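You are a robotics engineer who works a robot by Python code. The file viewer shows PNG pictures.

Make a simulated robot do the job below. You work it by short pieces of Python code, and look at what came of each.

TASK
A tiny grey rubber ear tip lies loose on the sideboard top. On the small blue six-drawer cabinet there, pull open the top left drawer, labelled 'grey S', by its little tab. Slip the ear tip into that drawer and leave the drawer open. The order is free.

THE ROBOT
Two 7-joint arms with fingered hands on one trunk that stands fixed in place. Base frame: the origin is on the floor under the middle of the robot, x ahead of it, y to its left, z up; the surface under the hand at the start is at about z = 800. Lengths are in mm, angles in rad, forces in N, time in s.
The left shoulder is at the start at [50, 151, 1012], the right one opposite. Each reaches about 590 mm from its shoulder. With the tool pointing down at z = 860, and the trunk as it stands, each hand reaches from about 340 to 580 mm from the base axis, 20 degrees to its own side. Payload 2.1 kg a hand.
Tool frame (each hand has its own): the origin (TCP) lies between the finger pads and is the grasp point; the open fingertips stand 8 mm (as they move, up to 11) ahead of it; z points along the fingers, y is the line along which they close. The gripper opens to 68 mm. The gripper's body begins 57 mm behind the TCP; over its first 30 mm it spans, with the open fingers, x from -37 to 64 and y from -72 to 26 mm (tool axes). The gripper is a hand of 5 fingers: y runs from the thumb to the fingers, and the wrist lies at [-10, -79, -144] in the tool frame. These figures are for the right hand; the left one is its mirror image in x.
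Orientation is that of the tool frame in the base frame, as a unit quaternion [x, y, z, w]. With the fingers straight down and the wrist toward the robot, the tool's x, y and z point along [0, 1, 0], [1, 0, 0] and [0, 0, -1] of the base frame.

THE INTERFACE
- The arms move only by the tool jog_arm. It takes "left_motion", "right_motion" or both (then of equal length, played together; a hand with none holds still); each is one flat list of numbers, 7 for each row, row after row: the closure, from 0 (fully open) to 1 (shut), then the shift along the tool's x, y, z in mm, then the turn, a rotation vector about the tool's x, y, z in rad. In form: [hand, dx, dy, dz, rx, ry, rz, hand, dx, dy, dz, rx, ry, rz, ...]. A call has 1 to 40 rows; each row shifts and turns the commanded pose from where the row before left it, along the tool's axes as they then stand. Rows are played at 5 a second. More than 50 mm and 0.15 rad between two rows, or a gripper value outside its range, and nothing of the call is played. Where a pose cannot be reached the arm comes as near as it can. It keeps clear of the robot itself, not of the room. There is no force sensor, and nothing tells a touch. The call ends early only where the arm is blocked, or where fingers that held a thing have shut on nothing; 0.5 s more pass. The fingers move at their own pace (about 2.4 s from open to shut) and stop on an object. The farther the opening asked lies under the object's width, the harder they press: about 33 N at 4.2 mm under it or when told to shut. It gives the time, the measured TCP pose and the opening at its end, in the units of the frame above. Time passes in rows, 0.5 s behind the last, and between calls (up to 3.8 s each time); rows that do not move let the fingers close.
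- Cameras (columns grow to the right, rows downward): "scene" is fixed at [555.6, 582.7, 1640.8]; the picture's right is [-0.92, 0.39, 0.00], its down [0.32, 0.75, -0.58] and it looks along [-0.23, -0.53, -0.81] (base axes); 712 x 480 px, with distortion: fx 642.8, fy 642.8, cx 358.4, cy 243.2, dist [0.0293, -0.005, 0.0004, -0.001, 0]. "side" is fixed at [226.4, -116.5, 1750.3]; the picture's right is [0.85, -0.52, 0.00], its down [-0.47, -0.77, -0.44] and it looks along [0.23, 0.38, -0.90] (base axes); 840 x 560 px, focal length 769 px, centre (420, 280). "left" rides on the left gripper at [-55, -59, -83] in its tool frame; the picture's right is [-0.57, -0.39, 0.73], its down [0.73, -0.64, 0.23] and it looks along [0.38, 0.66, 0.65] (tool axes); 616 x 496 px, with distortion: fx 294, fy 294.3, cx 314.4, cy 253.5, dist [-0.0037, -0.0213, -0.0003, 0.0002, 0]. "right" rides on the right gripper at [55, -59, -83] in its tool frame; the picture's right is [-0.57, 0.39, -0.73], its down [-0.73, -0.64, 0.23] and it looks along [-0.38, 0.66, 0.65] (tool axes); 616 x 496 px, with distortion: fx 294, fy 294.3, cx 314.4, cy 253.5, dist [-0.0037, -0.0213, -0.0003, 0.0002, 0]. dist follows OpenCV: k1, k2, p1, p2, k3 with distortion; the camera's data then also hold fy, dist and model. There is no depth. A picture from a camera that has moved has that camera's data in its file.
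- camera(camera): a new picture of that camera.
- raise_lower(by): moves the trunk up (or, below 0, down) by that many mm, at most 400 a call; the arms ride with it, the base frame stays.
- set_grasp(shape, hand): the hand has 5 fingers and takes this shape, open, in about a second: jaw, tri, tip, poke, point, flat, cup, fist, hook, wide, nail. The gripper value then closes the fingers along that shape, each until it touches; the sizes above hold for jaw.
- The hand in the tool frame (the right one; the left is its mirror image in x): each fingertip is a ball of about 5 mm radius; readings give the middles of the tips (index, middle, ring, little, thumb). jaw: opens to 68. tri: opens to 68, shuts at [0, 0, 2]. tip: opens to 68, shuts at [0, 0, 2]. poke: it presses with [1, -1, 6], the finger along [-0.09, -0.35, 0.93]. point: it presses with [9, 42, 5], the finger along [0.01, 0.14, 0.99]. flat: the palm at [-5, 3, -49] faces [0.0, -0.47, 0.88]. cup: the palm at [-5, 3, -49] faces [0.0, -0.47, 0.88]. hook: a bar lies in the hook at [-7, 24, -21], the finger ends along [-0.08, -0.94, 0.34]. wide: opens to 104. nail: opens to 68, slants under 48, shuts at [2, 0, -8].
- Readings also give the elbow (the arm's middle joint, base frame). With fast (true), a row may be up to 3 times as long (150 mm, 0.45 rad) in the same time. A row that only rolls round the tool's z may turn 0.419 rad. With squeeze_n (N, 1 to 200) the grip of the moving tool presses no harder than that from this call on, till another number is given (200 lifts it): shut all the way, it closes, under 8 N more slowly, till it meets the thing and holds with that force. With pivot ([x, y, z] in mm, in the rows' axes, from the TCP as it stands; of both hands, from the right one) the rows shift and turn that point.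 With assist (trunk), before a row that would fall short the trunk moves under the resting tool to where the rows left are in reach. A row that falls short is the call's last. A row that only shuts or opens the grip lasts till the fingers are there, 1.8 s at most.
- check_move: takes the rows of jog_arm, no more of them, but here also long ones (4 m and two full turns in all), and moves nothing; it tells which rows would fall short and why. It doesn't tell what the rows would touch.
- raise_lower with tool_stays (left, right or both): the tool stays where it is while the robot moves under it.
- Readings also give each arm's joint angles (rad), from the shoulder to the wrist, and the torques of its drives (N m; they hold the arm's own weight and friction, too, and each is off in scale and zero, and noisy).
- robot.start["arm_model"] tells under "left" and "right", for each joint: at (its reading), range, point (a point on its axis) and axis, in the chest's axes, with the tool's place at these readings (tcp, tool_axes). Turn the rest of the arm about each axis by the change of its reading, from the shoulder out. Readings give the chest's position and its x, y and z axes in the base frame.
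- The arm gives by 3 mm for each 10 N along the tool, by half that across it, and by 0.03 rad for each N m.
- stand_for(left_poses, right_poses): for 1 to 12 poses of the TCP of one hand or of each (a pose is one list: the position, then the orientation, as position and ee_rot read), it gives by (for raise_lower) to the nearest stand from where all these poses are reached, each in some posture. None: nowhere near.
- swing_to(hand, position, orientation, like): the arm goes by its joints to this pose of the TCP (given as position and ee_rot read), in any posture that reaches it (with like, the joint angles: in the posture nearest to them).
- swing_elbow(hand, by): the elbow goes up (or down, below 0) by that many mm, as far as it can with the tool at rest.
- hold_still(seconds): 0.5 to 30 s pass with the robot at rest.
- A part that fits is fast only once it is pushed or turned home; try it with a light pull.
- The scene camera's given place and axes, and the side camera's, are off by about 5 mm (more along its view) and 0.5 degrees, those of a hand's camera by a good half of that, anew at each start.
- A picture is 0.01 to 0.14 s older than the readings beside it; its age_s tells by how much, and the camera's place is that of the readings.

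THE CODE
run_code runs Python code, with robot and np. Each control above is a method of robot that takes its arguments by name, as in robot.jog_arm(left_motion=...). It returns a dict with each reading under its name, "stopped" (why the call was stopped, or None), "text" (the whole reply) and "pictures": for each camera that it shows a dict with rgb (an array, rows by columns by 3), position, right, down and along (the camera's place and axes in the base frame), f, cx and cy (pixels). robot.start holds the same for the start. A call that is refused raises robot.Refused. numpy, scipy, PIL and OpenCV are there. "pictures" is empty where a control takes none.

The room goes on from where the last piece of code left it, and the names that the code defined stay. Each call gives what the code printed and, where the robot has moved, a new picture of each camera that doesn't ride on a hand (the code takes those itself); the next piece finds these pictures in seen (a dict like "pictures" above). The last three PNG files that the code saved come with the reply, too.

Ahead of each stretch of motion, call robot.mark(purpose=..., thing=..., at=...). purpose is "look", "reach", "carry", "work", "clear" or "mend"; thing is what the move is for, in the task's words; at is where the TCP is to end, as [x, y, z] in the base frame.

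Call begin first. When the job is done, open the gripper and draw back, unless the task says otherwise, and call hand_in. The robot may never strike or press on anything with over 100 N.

Request:
begin()

```text
The code runs in /workdir/runs/start0.
time_s: 0.0
left_position: [311.1, 277.5, 1097.3]
left_ee_rot: [0.707, 0.707, 0.0, -0.001]
left_opening: 67.7
left_shape: jaw
left_fingertips: [[-4.1, 38.3, 2.0], [6.9, 38.4, 3.4], [17.9, 38.8, 0.6], [28.0, 37.2, -12.0], [-0.5, -38.0, 0.7]]
left_joint angles: [2.133, 1.166, -0.923, 1.67, 1.52, -2.019, 0.464]
left_joint torques: [3.41, -1.76, 1.59, -0.15, -0.08, 0.18, 0.0]
left_elbow: [137.8, 343.8, 1069.4]
right_position: [415.8, 15.1, 1095.8]
right_ee_rot: [0.707, 0.707, -0.001, 0.0]
right_opening: 67.7
right_shape: jaw
right_fingertips: [[3.2, 38.7, 1.4], [-6.9, 39.4, 3.3], [-17.7, 39.9, -0.2], [-28.3, 37.0, -12.6], [0.5, -39.7, 0.4]]
right_joint angles: [2.239, 0.054, -1.265, 0.995, -1.833, 1.756, -2.243]
right_joint torques: [4.17, 1.64, 1.69, -0.14, -0.03, -0.29, 0.04]
right_elbow: [237.0, -139.3, 1130.2]
trunk travel left (down, up): [-253.0, 650.0]
chest position: [33.8, 1.7, 1015.2]
chest axes: [[0.9904, -0.0003, -0.1382], [0.0, 1.0, -0.0019], [0.1382, 0.0018, 0.9904]]
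at 0 s; pictures: scene, side
```

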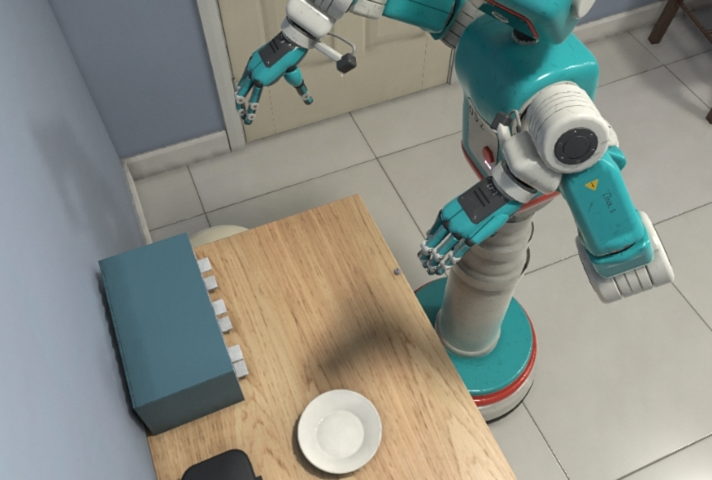

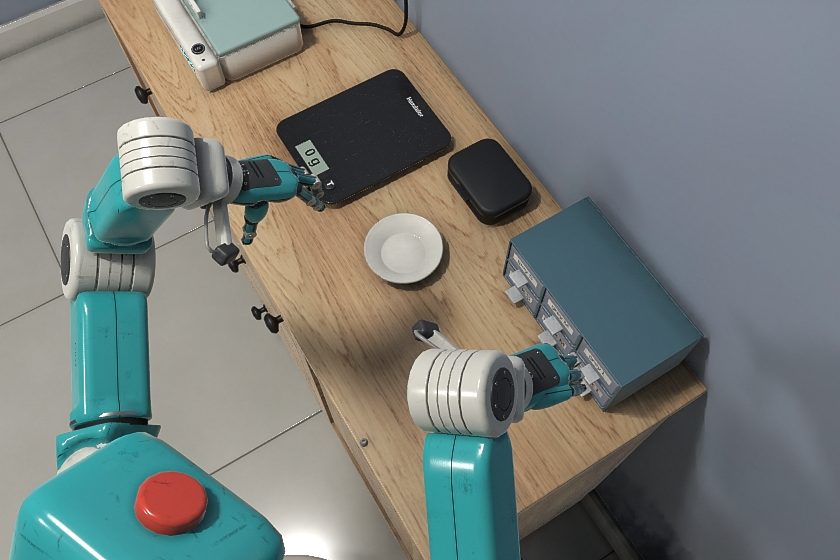

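```python
from PIL import Image
import cv2, json
print(robot.start.keys())
P={}
for c in ['scene','side','left','right']:
    r=robot.camera(camera=c)
    P[c]=r['pictures'][c]
    print(c,{k:v for k,v in P[c].items() if k!='rgb'})
    Image.fromarray(P[c]['rgb']).save(f'{c}0.png')
print(robot.start['arm_model'])
def crop(p,x0,y0,x1,y1,s,name):
    im=Image.fromarray(p['rgb']).crop((x0,y0,x1,y1)).resize(((x1-x0)*s,(y1-y0)*s),Image.BICUBIC); im.save(name)
Image.fromarray(np.hstack([P['left']['rgb'],P['right']['rgb']])).save('a.png')
crop(P['side'],480,190,720,430,4,'b.png')
crop(P['scene'],90,220,290,440,4,'c.png')
```

```text
dict_keys(['stopped', 'text', 'time_s', 'left_position', 'left_ee_rot', 'left_opening', 'left_shape', 'left_fingertips', 'left_joint angles', 'left_joint torques', 'left_elbow', 'right_position', 'right_ee_rot', 'right_opening', 'right_shape', 'right_fingertips', 'right_joint angles', 'right_joint torques', 'right_elbow', 'trunk travel left (down, up)', 'chest position', 'chest axes', 'pictures', 'arm_model'])
scene {'position': array([ 555.6,  582.7, 1640.8]), 'right': array([-0.9196,  0.3929,  0.    ]), 'down': array([ 0.3198,  0.7484, -0.5811]), 'along': array([-0.2283, -0.5343, -0.8139]), 'f': 642.8, 'cx': 358.4, 'cy': 243.2, 'fy': 642.8, 'dist': array([ 0.0293, -0.005 ,  0.0004, -0.001 ,  0.    ]), 'model': 'radial', 'age_s': 0.1}
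side {'position': array([ 226.4, -116.5, 1750.3]), 'right': array([ 0.8523, -0.5231,  0.    ]), 'down': array([-0.4697, -0.7653, -0.44  ]), 'along': array([ 0.2302,  0.375 , -0.898 ]), 'f': 769.3, 'cx': 420.0, 'cy': 280.0, 'age_s': 0.083}
left {'position': array([ 251.7,  221.3, 1180.7]), 'right': array([-0.388 , -0.5657, -0.7276]), 'down': array([-0.6398,  0.7335, -0.2292]), 'along': array([ 0.6634,  0.3766, -0.6466]), 'f': 294.0, 'cx': 314.4, 'cy': 253.5, 'fy': 294.3, 'dist': array([-0.0037, -0.0213, -0.0003,  0.0002,  0.    ]), 'model': 'radial', 'age_s': 0.028}
right {'position': array([ 356.5,   69.2, 1179.2]), 'right': array([ 0.3865, -0.5653,  0.7288]), 'down': array([-0.6409, -0.7328, -0.2285]), 'along': array([ 0.6632, -0.3788, -0.6455]), 'f': 294.0, 'cx': 314.4, 'cy': 253.5, 'fy': 294.3, 'dist': array([-0.0037, -0.0213, -0.0003,  0.0002,  0.    ]), 'model': 'radial', 'age_s': 0.019}
{'left': {'at': [2.13209, 1.16571, -0.92415, 1.66993, 1.52088, -2.01882, 0.46356], 'range': [[-1.15192, 2.96706], [-0.40143, 2.56563], [-2.56563, 2.56563], [0.03491, 2.51327], [-2.86234, 2.86234], [-2.00713, 2.00713], [-3.00197, 3.00197]], 'point': [[15.3, 89.8, 0.0], [15.3, 149.0, 0.1], [37.1, 209.2, 14.0], [95.4, 341.6, 69.4], [121.5, 337.8, 133.6], [157.4, 282.2, 253.6], [196.3, 282.4, 214.8]], 'axis': [[0.0003, -1.0, -0.0018], [-0.5361, -0.0017, 0.8442], [-0.3325, -0.9187, -0.213], [0.8954, -0.2366, -0.3773], [-0.2619, 0.4055, -0.8758], [-0.315, -0.8937, -0.3196], [-0.7088, -0.0025, 0.7054]], 'slides': [False, False, False, False, False, False, False], 'tcp': [256.1, 272.8, 122.4], 'tool_axes': [[-0.0005, 1.0, 0.003], [0.9899, 0.0001, 0.1415], [0.1415, 0.003, -0.9899]]}, 'right': {'at': [2.23961, 0.05411, -1.26501, 0.99554, -1.83329, 1.7551, -2.24188], 'range': [[-1.15192, 2.96706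], [-0.40143, 2.56563], [-2.56563, 2.56563], [0.03491, 2.51327], [-2.86234, 2.86234], [-2.00713, 2.00713], [-3.00197, 3.00197]], 'point': [[15.4, -93.6, -0.4], [15.4, -152.7, -0.5], [66.5, -156.3, 40.3], [182.1, -140.6, 142.3], [220.2, -105.3, 188.3], [261.4, 0.0, 265.7], [300.4, 0.1, 226.9]], 'axis': [[0.0003, -1.0, -0.0018], [0.6237, 0.0016, -0.7817], [0.7806, -0.0551, 0.6226], [-0.6074, -0.302, 0.7347], [0.3008, 0.7686, 0.5646], [-0.5524, 0.623, -0.5538], [0.7091, 0.002, -0.7051]], 'slides': [False, False, False, False, False, False, False], 'tcp': [360.2, 10.3, 134.6], 'tool_axes': [[-0.0004, 1.0, 0.0024], [0.9899, 0.0, 0.142], [0.142, 0.0024, -0.9899]]}}
at 0 s; pictures: a.png, b.png, c.png
```

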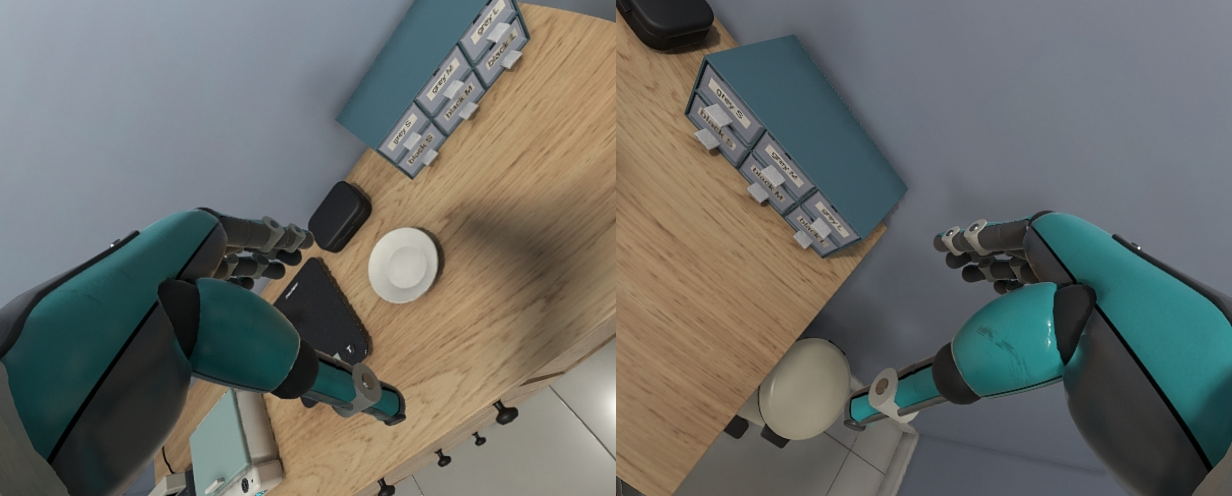

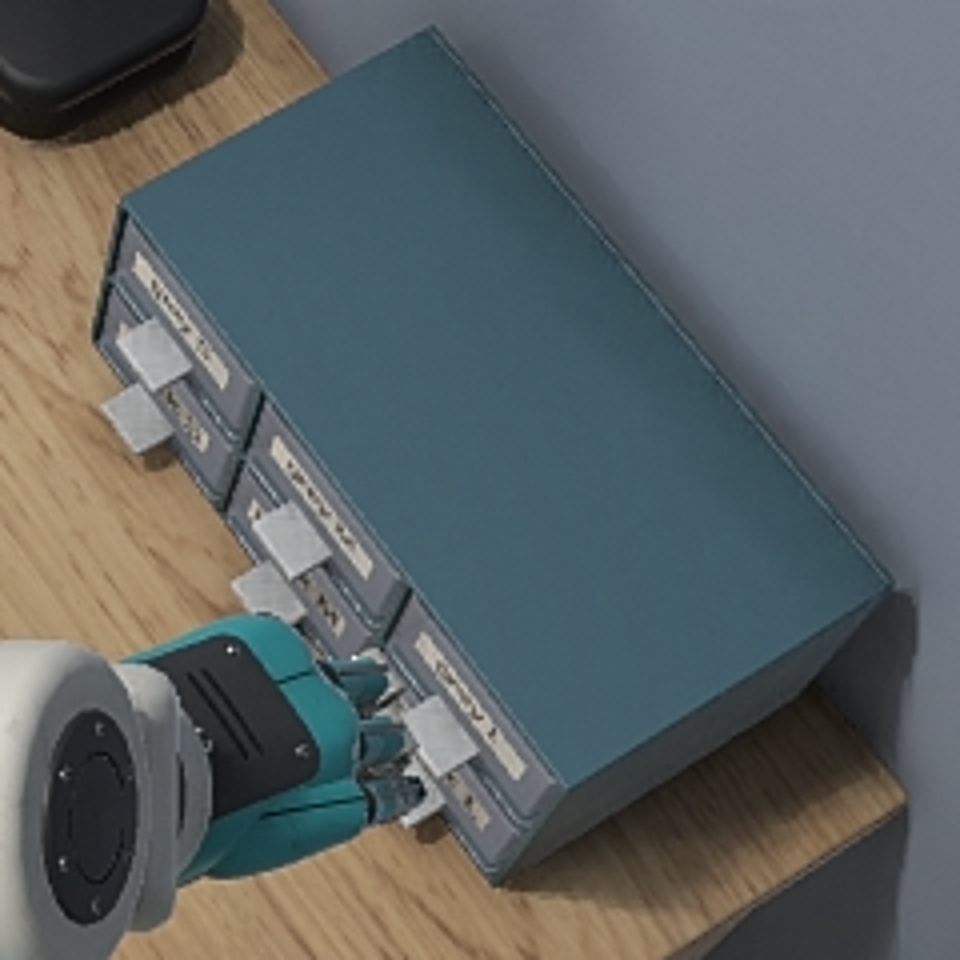

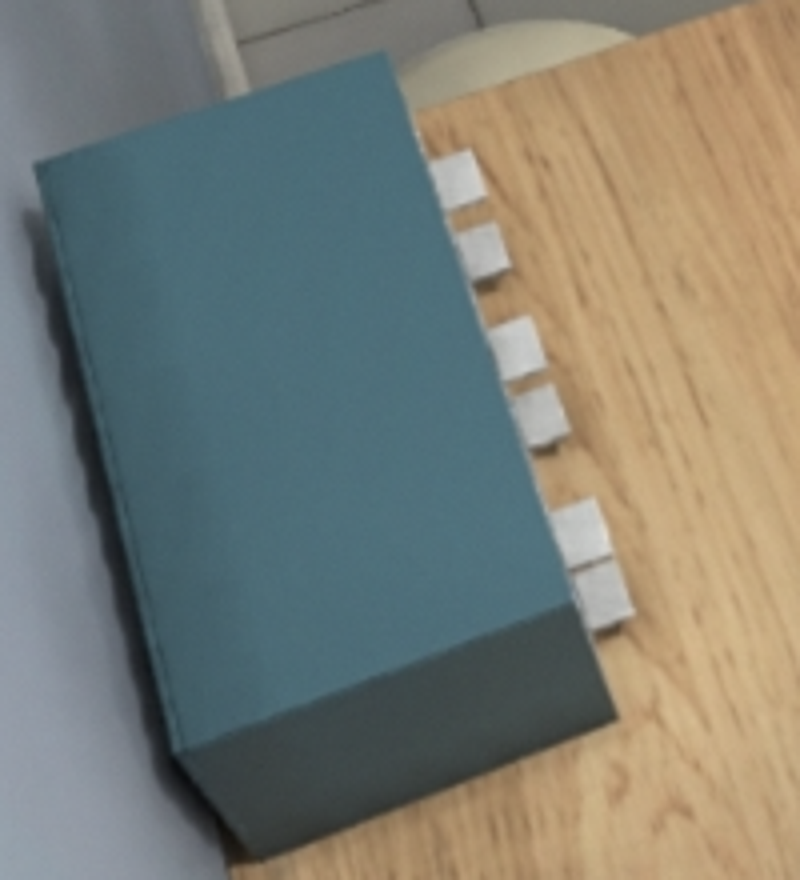

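```python
def cropa(p,x0,y0,x1,y1,s):
    return np.array(Image.fromarray(p['rgb']).crop((x0,y0,x1,y1)).resize(((x1-x0)*s,(y1-y0)*s),Image.BICUBIC))
Image.fromarray(np.hstack([cropa(P['side'],344,422,384,462,14),cropa(P['scene'],377,252,417,292,14)])).save('a.png')
crop(P['right'],55,40,175,180,8,'b.png')
crop(P['left'],360,80,470,190,8,'c.png')
```

```text
at 0 s; pictures: a.png, b.png, c.png
```

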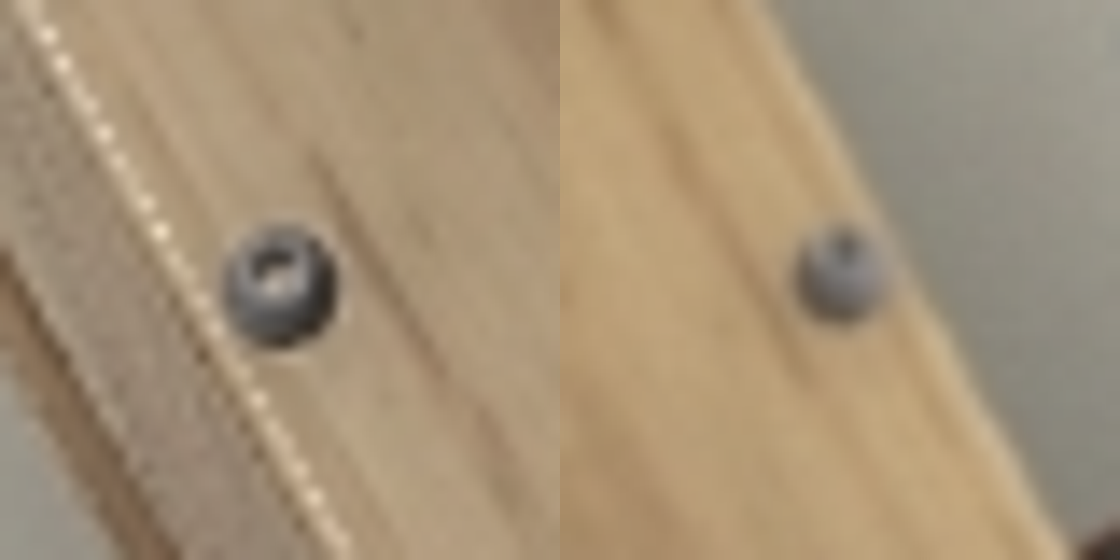

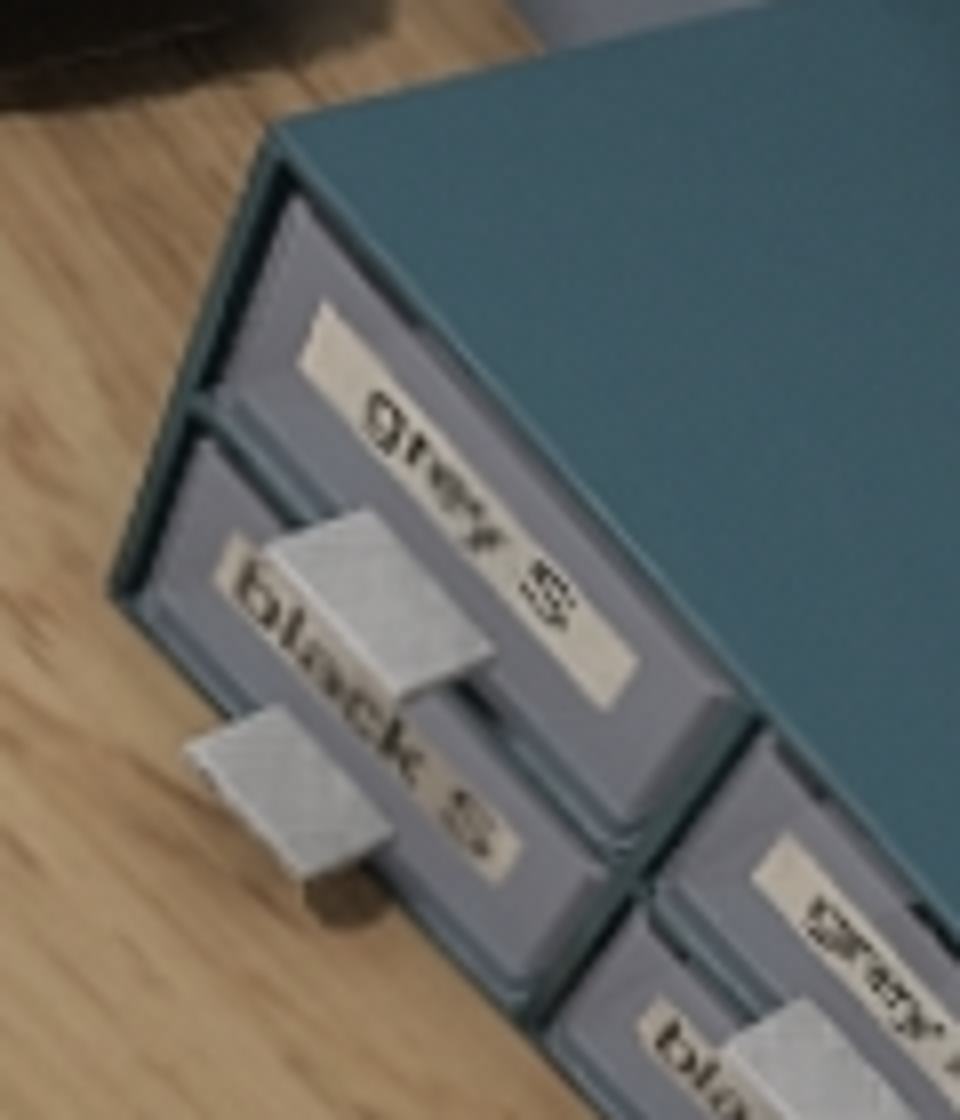

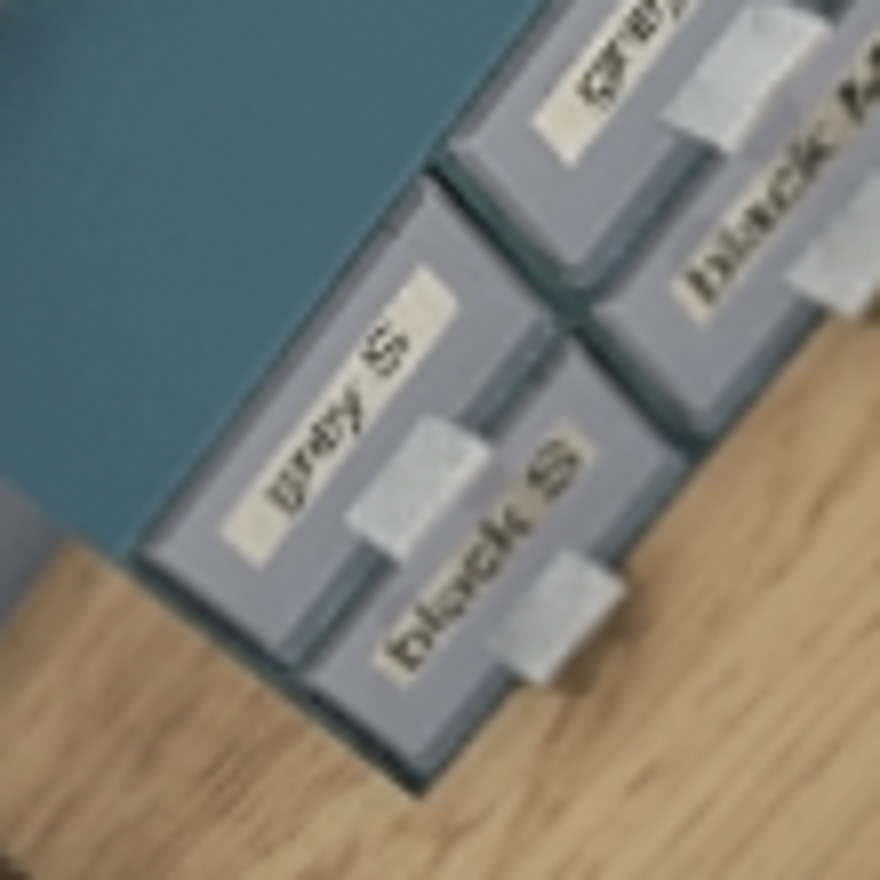

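```python
from scipy.spatial.transform import Rotation as Rot
from scipy.optimize import least_squares
np.set_printoptions(precision=2,suppress=True,linewidth=160)
def KD(p):
    K=np.array([[p['f'],0,p['cx']],[0,p.get('fy',p['f']),p['cy']],[0,0,1.]]); D=np.array(p.get('dist',np.zeros(5)),float); return K,D
def CR(p): return np.array([p['right'],p['down'],p['along']],float).T
def ray(p,uv):
    K,D=KD(p); n=cv2.undistortPoints(np.array([[uv]],float),K,D)[0,0]
    d=CR(p)@np.array([n[0],n[1],1]); return np.array(p['position'],float),d/np.linalg.norm(d)
def proj(p,X):
    K,D=KD(p); Xc=(np.atleast_2d(X)-p['position'])@CR(p)
    return cv2.projectPoints(Xc.astype(float),np.zeros(3),np.zeros(3),K,D)[0].reshape(-1,2)
def tri(obs):
    A=np.zeros((3,3));b=np.zeros(3)
    for p,uv in obs:
        o,d=ray(p,uv); M=np.eye(3)-np.outer(d,d); A+=M;b+=M@o
    X=np.linalg.solve(A,b)
    return X,[ (proj(p,X)[0]-uv).round(1).tolist() for p,uv in obs]
def onz(p,uv,z):
    o,d=ray(p,uv); return o+d*(z-o[2])/d[2]
R_=lambda X,Y:(55+X/8,40+Y/8)
L_=lambda X,Y:(360+X/8,80+Y/8)
S_=lambda X,Y:(480+X/4,190+Y/4)
C_=lambda X,Y:(90+X/4,220+Y/4)
F={
'tab_fl':{'right':R_(263,548),'left':L_(397,560),'side':S_(117,342),'scene':C_(613,556)},
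'tab_fr':{'right':R_(398,697),'left':L_(490,447),'side':S_(154,390),'scene':C_(593,497)},
'tab_bl':{'right':R_(364,508),'left':L_(345,518),'side':S_(154,318)},
'tab_br':{'right':R_(493,649),'left':L_(432,414),'side':S_(192,366)},
'ltab_fl':{'right':R_(185,748),'left':L_(538,683),'side':S_(101,408),'scene':C_(634,613)},
'ltab_fr':{'right':R_(301,877),'left':L_(626,586),'side':S_(138,454)},
'top_fl':{'right':R_(274,123),'left':L_(118,560),'side':S_(120,203),'scene':C_(574,598)},
'bot_fl':{'right':R_(108,594),'left':L_(420,802),'side':S_(93,341),'scene':C_(619,719)},
'top_bl':{'side':S_(433,25),'scene':C_(177,757),'right':(794-616,35),'left':(336,121)},
'top_br':{'side':S_(893,583),'scene':C_(34,164),'right':(907.5-616,188)},
'top_fr':{'side':S_(567,787),'scene':C_(387,50),'right':(862-616,238.5)},
'tip':{'side':(344+281/14,422+287/14),'scene':(377+(841-560)/14,252+276/14)},
}
for k,o in F.items():
    print(k,*tri([(P[c],uv) for c,uv in o.items()]))
    if 'left' in o and 'right' in o: print('    hand only',*tri([(P[c],o[c]) for c in ['left','right']]))
    if 'side' in o and 'scene' in o: print('    fixed only',*tri([(P[c],o[c]) for c in ['side','scene']]))
```

```text
tab_fl [549.28 193.1  871.23] [[-0.0, -3.5], [0.1, -2.9], [-0.3, 3.1], [1.6, 2.6]]
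    hand only [553.89 194.83 861.5 ] [[0.9, 0.1], [0.4, -1.1]]
    fixed only [549.66 193.34 879.49] [[0.5, -0.1], [0.5, 0.1]]
tab_fr [548.68 171.74 872.56] [[0.1, -3.6], [-0.4, -3.5], [-0.3, 3.8], [2.1, 3.0]]
    hand only [553.49 172.97 861.69] [[0.7, 0.1], [0.3, -0.8]]
    fixed only [549.23 172.34 882.37] [[0.7, -0.1], [0.7, 0.1]]
tab_bl [567.63 195.7  865.18] [[-0.3, -3.3], [-0.4, 0.6], [0.5, 2.9]]
    hand only [567.48 194.13 863.85] [[0.9, 0.1], [0.4, -1.1]]
tab_br [568.12 175.06 864.48] [[-0.7, -3.0], [-1.0, 0.5], [0.5, 3.3]]
    hand only [568.38 173.36 862.42] [[0.5, 0.1], [0.2, -0.7]]
ltab_fl [548.33 192.4  824.41] [[-0.4, -3.3], [0.3, -3.2], [-0.3, 2.9], [1.8, 2.6]]
    hand only [554.14 194.5  811.54] [[0.9, 0.1], [0.4, -1.1]]
    fixed only [548.81 192.5  833.08] [[0.6, -0.1], [0.6, 0.1]]
ltab_fr [553.25 174.91 813.76] [[-0.3, -3.0], [-0.7, 0.3], [0.1, 3.2]]
    hand only [553.17 173.34 811.62] [[0.8, 0.1], [0.3, -0.9]]
top_fl [564.74 219.82 906.79] [[-0.1, -3.6], [-0.2, -2.6], [-0.0, 3.1], [1.5, 2.7]]
    hand only [569.18 221.82 898.87] [[0.6, 0.1], [0.3, -0.9]]
    fixed only [564.77 220.05 914.7 ] [[0.6, -0.1], [0.6, 0.1]]
bot_fl [564.64 219.77 809.  ] [[-0.1, -3.7], [0.3, -3.1], [-0.9, 3.3], [1.6, 2.8]]
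    hand only [570.85 222.83 795.23] [[1.0, 0.2], [0.4, -1.3]]
    fixed only [565.15 219.65 818.7 ] [[0.2, -0.0], [0.2, 0.1]]
top_bl [687.41 221.3  902.88] [[-0.9, 4.6], [1.1, 3.8], [0.9, -3.1], [-0.9, -2.4]]
    hand only [693.38 223.17 894.55] [[0.3, 0.1], [0.2, -0.5]]
    fixed only [685.92 221.74 914.42] [[-0.3, 0.1], [-0.3, 0.0]]
top_br [685.75  -3.98 909.18] [[0.1, 2.4], [2.4, 2.6], [3.2, -1.5]]
    fixed only [685.44  -2.99 916.01] [[1.2, -0.4], [1.1, 0.3]]
top_fr [563.86  -2.86 912.17] [[-0.7, 1.9], [2.2, 2.0], [4.1, -1.7]]
    fixed only [564.82  -2.53 917.46] [[0.9, -0.2], [0.8, 0.2]]
tip [292.08 118.18 823.04] [[1.0, -0.1], [0.8, 0.1]]
    fixed only [292.08 118.18 823.04] [[1.0, -0.1], [0.8, 0.1]]
at 0 s; pictures: none, as the robot has not moved
```

```python
S0=robot.start
def pose(r,h): return np.array(r[h+'_position'],float),Rot.from_quat(r[h+'_ee_rot']).as_matrix()
def tipsW(r,h):
    p,R=pose(r,h); return p+np.array(r[h+'_fingertips'])@R.T
def overlay(p,pts,box,s,rad=None,col=(255,0,0)):
    x0,y0,x1,y1=box; im=cropa(p,*box,s).copy()
    for X in np.atleast_2d(pts):
        uv=proj(p,X)[0]; c=(int((uv[0]-x0)*s),int((uv[1]-y0)*s))
        cv2.circle(im,c,2,col,-1)
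        if rad: cv2.circle(im,c,int(rad*p['f']/((X-p['position'])@p['along'])*s),col,1)
    return im
T=np.vstack([tipsW(S0,'left'),tipsW(S0,'right')])
Image.fromarray(np.hstack([overlay(P['scene'],T,(225,50,325,140),7,5),overlay(P['scene'],T,(400,200,500,290),7,5)])).save('a.png')
Image.fromarray(np.hstack([overlay(P['side'],T,(235,160,335,250),7,5),overlay(P['side'],T,(510,330,610,420),7,5)])).save('b.png')
Image.fromarray(overlay(P['left'],T[:5],(200,190,440,450),4,5)).save('c.png')
```

```text
at 0 s; pictures: a.png, b.png, c.png
```

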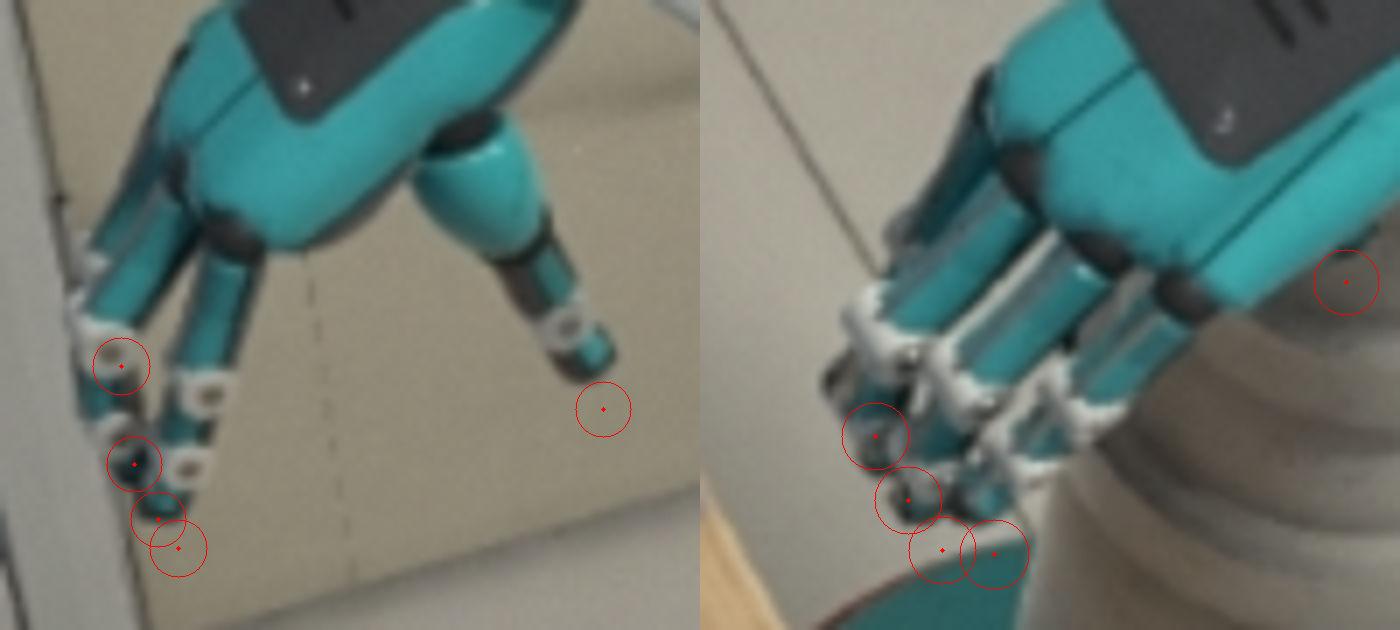

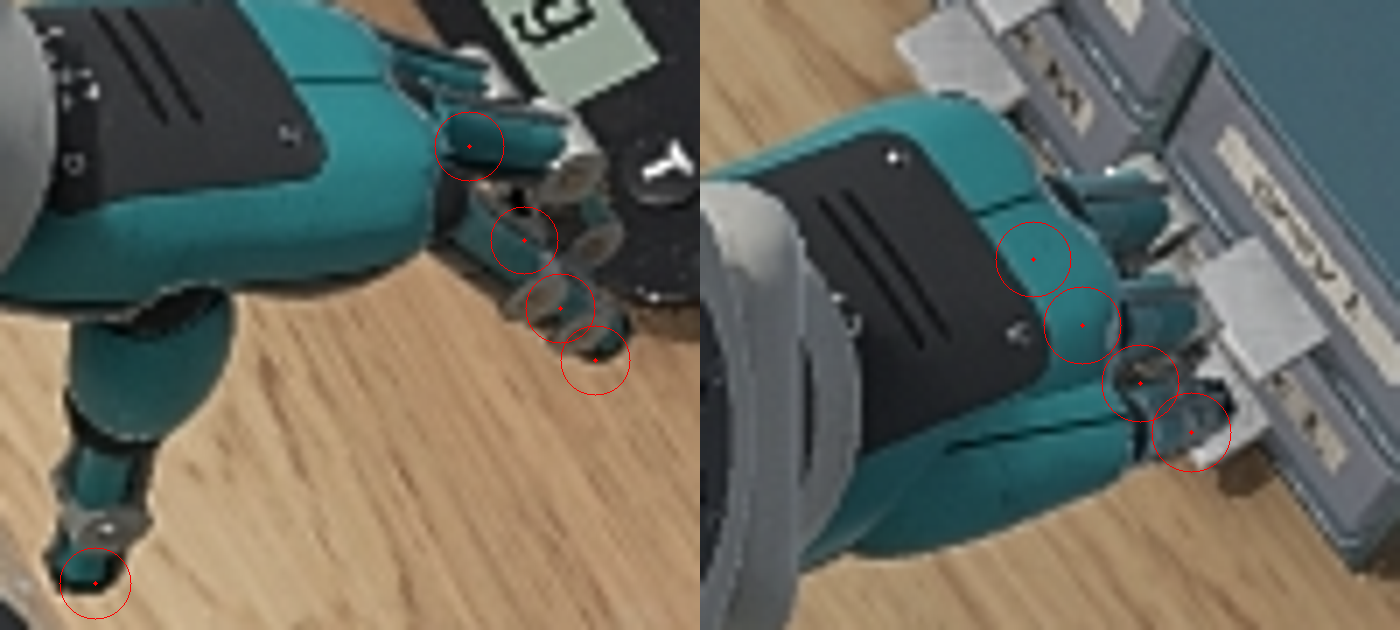

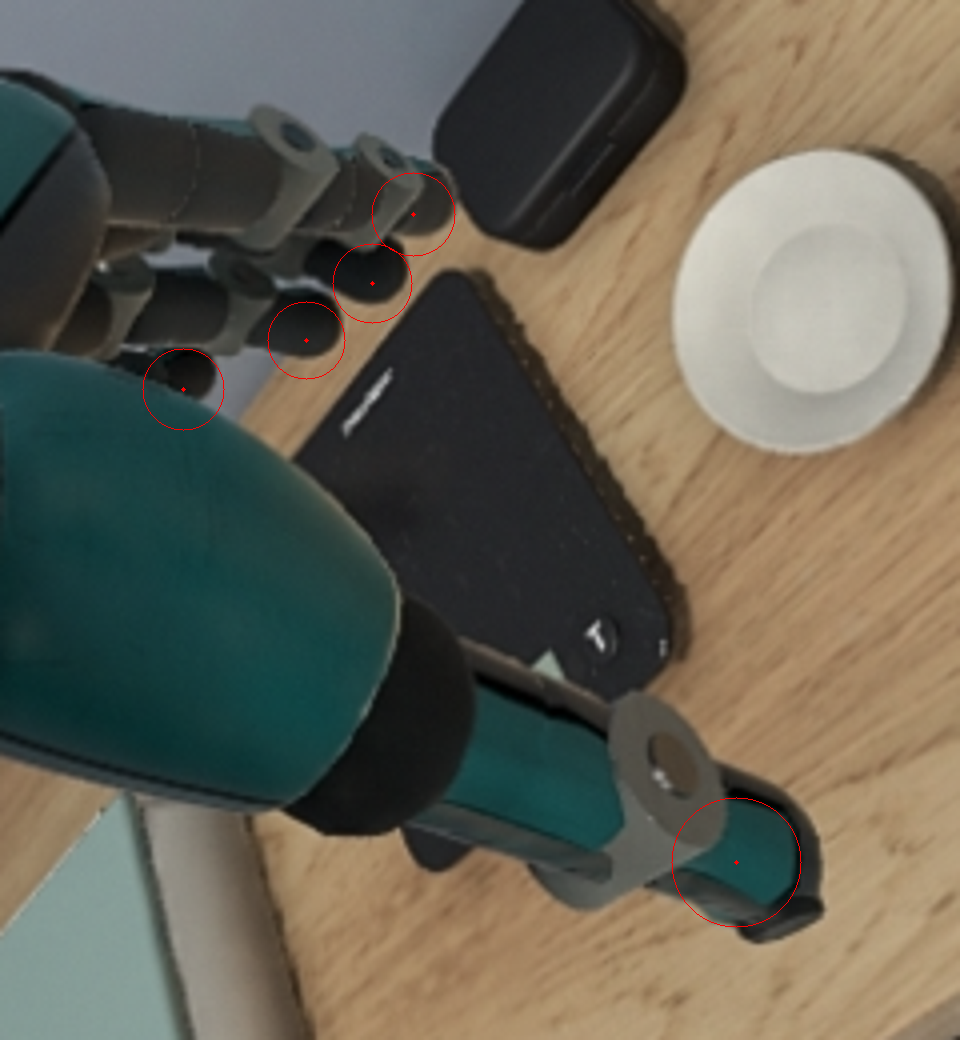

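```python
def corr(p,e):
    q=dict(p); R=CR(p); R2=R@Rot.from_rotvec(e[3:]).as_matrix()
    q['position']=np.array(p['position'])+R@e[:3]; q['right'],q['down'],q['along']=R2.T; return q
OBS=[]  # (cam, picture, name, uv, sigma)
for k,o in F.items():
    for c,uv in o.items(): OBS.append((c,P[c],k,np.array(uv),0.5))
TL,TR=tipsW(S0,'left'),tipsW(S0,'right')
KN=[('scene',P['scene'],TR[4],(225+585/7,50+352/7),1),('scene',P['scene'],TR[0],(225+160/7,50+493/7),1),
('scene',P['scene'],TL[2],(400+217/7,200+495/7),1),('scene',P['scene'],TL[3],(400+272/7,200+495/7),1),
('side',P['side'],TL[4],(235+90/7,160+558/7),1),('side',P['side'],TL[0],(235+597/7,160+330/7),1),('side',P['side'],TR[0],(510+495/7,330+402/7),1.5),
('left',P['left'],TL[1],(200+370/4,190+268/4),2),('left',P['left'],TL[2],(200+305/4,190+322/4),2),('left',P['left'],TL[3],(200+182/4,190+370/4),2),('left',P['left'],TL[0],(200+416/4,190+200/4),2),('left',P['left'],TL[4],(200+755/4,190+845/4),3)]
cams=['scene','side','left','right']
def BA(OBS,KN,extra=None,verbose=True):
    names=sorted({o[2] for o in OBS})
    X0=[tri([(o[1],o[3]) for o in OBS if o[2]==n])[0] for n in names]
    def res(v):
        E={c:v[6*i:6*i+6]*[1,1,1,.001,.001,.001] for i,c in enumerate(cams)}
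        X=dict(zip(names,v[24:].reshape(-1,3))); r=[]
        for c in cams:
            s=np.array([4,4,8,.007,.007,.007]) if c in('scene','side') else np.array([2.5,2.5,4,.005,.005,.005])
            r+=list(E[c]/s)
        cache={}
        def cp(c,p):
            if id(p) not in cache: cache[id(p)]=corr(p,E[c])
            return cache[id(p)]
        for c,p,n,uv,s in OBS: r+=list((proj(cp(c,p),X[n])[0]-uv)/s)
        for c,p,W,uv,s in KN: r+=list((proj(cp(c,p),W)[0]-uv)/s)
        if extra: r+=extra(X)
        return np.array(r)
    s=least_squares(res,np.r_[np.zeros(24),np.ravel(X0)])
    cov=np.linalg.inv(s.jac.T@s.jac); sd=np.sqrt(np.diag(cov))[24:].reshape(-1,3)
    E={c:s.x[6*i:6*i+6]*[1,1,1,.001,.001,.001] for i,c in enumerate(cams)}
    X=dict(zip(names,s.x[24:].reshape(-1,3)))
    if verbose:
        print('cost',s.cost,len(s.fun)-len(s.x))
        for c in cams: print(c,E[c][:3],np.degrees(E[c][3:]))
        for n,d in zip(names,sd): print(n,X[n],d)
    return E,X
def extra(X):
    z=X['top_fl'][2]
    r=[(X[k][2]-z)/.5 for k in('top_bl','top_br','top_fr')]+[(X[k][2]-X['tab_fl'][2])/.3 for k in('tab_fr','tab_bl','tab_br')]
    r+=list((X['top_fl'][:2]-X['bot_fl'][:2])/.5)+list((X['tab_fl'][:2]-X['ltab_fl'][:2])/.7)
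    return r
E,X=BA(OBS,KN,extra)
Q={c:corr(P[c],E[c]) for c in cams}
zt=X['bot_fl'][2]
print('edge',onz(Q['side'],(344+30/14,422+10/14),zt),onz(Q['side'],(344+340/14,422+545/14),zt),onz(Q['scene'],(359,194),zt),onz(Q['scene'],(516,478),zt))
print('bowl',tri([(Q['side'],(403.5,248)),(Q['scene'],(340,431))]))
```

```text
cost 134.57928257968547 80
scene [ 1.65  6.08 16.71] [-0.15  0.22 -0.47]
side [-9.56 -5.66 32.7 ] [-0.29  0.26 -0.61]
left [0.4  1.94 2.57] [-0.11 -0.49 -0.52]
right [-4.23 -5.37 -4.67] [ 0.76 -0.19 -0.05]
bot_fl [558.74 227.57 815.87] [1.17 0.86 2.12]
ltab_fl [543.37 200.84 830.37] [1.13 0.86 2.03]
ltab_fr [544.18 181.14 828.76] [1.39 0.96 2.46]
tab_bl [557.89 201.34 877.5 ] [1.17 0.86 1.7 ]
tab_br [558.31 181.33 877.44] [1.16 0.87 1.7 ]
tab_fl [543.55 201.23 877.39] [1.07 0.82 1.68]
tab_fr [543.65 180.55 877.42] [1.07 0.84 1.68]
tip [293.09 126.18 821.57] [0.93 0.94 2.37]
top_bl [676.33 229.81 910.77] [1.46 0.96 1.63]
top_br [677.76  11.74 911.94] [1.48 1.3  1.64]
top_fl [558.66 227.61 911.64] [1.08 0.81 1.57]
top_fr [560.17  11.09 912.14] [1.11 1.14 1.61]
edge [287.39 159.25 815.87] [287.68 105.66 815.87] [284.25 -37.07 815.87] [282.19 450.89 815.87]
bowl (array([461.85, 320.23, 834.96]), [[-0.6, 0.1], [-0.6, 0.0]])
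at 0 s; pictures: none, as the robot has not moved
```

```python
for c,p,n,uv,s in OBS: print(c,n,(proj(corr(p,E[c]),X[n])[0]-uv))
for c,p,W,uv,s in KN: print(c,W,(proj(corr(p,E[c]),W)[0]-uv),(proj(p,W)[0]-uv))
E2,X2=BA(OBS,[],extra)
Image.fromarray(overlay(P['right'],TR,(200,190,440,450),4,5)).save('c.png')
```

```text
right tab_fl [-0.02 -0.17]
left tab_fl [ 0.13 -0.2 ]
side tab_fl [-0.02 -0.43]
scene tab_fl [ 0.1  -0.71]
right tab_fr [-0.1  -0.18]
left tab_fr [-0.28 -0.17]
side tab_fr [0.3  0.62]
scene tab_fr [0.28 0.3 ]
right tab_bl [0.07 0.07]
left tab_bl [0.11 0.62]
side tab_bl [0.35 0.11]
right tab_br [-0.22  0.01]
left tab_br [-0.43  0.19]
side tab_br [0.36 0.55]
right ltab_fl [-0.09 -0.07]
left ltab_fl [ 0.45 -0.16]
side ltab_fl [-0.12 -0.44]
scene ltab_fl [-0.22  0.21]
right ltab_fr [ 0.34 -0.15]
left ltab_fr [-0.15  0.15]
side ltab_fr [-0.36  0.32]
right top_fl [-0.26  0.64]
left top_fl [-0.15  0.34]
side top_fl [ 0.59 -0.88]
scene top_fl [ 0.12 -0.32]
right bot_fl [ 0.25 -0.12]
left bot_fl [ 0.6  -0.41]
side bot_fl [-0.93 -0.29]
scene bot_fl [-0.29  0.19]
side top_bl [-0.16  0.  ]
scene top_bl [-0.08 -0.73]
right top_bl [-0.11 -0.35]
left top_bl [-0.84 -0.29]
side top_br [0.7  0.03]
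scene top_br [0.66 0.55]
right top_br [-0.16  0.09]
side top_fr [0.26 0.6 ]
scene top_fr [0.4  1.01]
right top_fr [ 0.18 -0.1 ]
side tip [-0.56  0.03]
scene tip [-0.7  -0.02]
scene [ 376.1    15.6  1095.46] [-1.13 -2.11] [2.62 8.18]
scene [ 454.5    18.3  1094.34] [-2.71 -2.62] [2.71 7.96]
scene [ 349.9   295.4  1096.67] [1.22 1.46] [3.63 7.87]
scene [ 348.32  305.48 1109.29] [0.97 1.97] [3.18 8.43]
side [ 273.1   277.   1096.65] [-0.08  2.28] [0.75 3.67]
side [ 349.4   273.4  1095.24] [2.51 2.19] [-0.26  4.34]
side [ 454.5    18.3  1094.34] [ -9.74 -11.92] [-23.   -20.37]
left [ 349.5   284.4  1093.86] [ 1.99 -0.78] [0.67 3.86]
left [ 349.9   295.4  1096.67] [1.44 0.04] [0.5  4.53]
left [ 348.32  305.48 1109.29] [0.61 0.03] [0.29 4.77]
left [ 349.4   273.4  1095.24] [ 1.07 -1.41] [-0.54  3.59]
left [ 273.1   277.   1096.65] [-2.54  2.51] [-4.5  4.3]
cost 18.923274053890367 56
scene [-2.03  0.38  1.3 ] [-0.67  0.17  0.07]
side [1.83 0.86 2.93] [-0.2  -0.05 -0.07]
left [-0.05  1.38 -1.28] [ 0.12 -0.04 -0.16]
right [ 0.41 -0.04 -0.97] [0.24 0.01 0.18]
bot_fl [568.7  222.42 800.46] [3.34 2.18 4.91]
ltab_fl [552.52 194.78 815.53] [3.25 2.13 4.78]
ltab_fr [552.75 174.12 814.54] [3.37 2.16 4.99]
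tab_bl [567.54 195.12 864.97] [3.32 2.1  4.25]
tab_br [567.79 174.28 864.93] [3.31 2.09 4.25]
tab_fl [552.64 195.15 864.87] [3.2  2.08 4.24]
tab_fr [552.55 173.64 864.9 ] [3.19 2.07 4.24]
tip [291.77 119.6  803.08] [2.4  2.31 5.23]
top_bl [690.38 223.33 899.8 ] [4.12 2.22 3.97]
top_br [690.31  -3.28 900.59] [4.21 2.65 3.97]
top_fl [568.55 222.42 900.44] [3.26 2.12 3.95]
top_fr [568.49  -2.85 900.57] [3.32 2.54 3.97]
at 0 s; pictures: c.png
```

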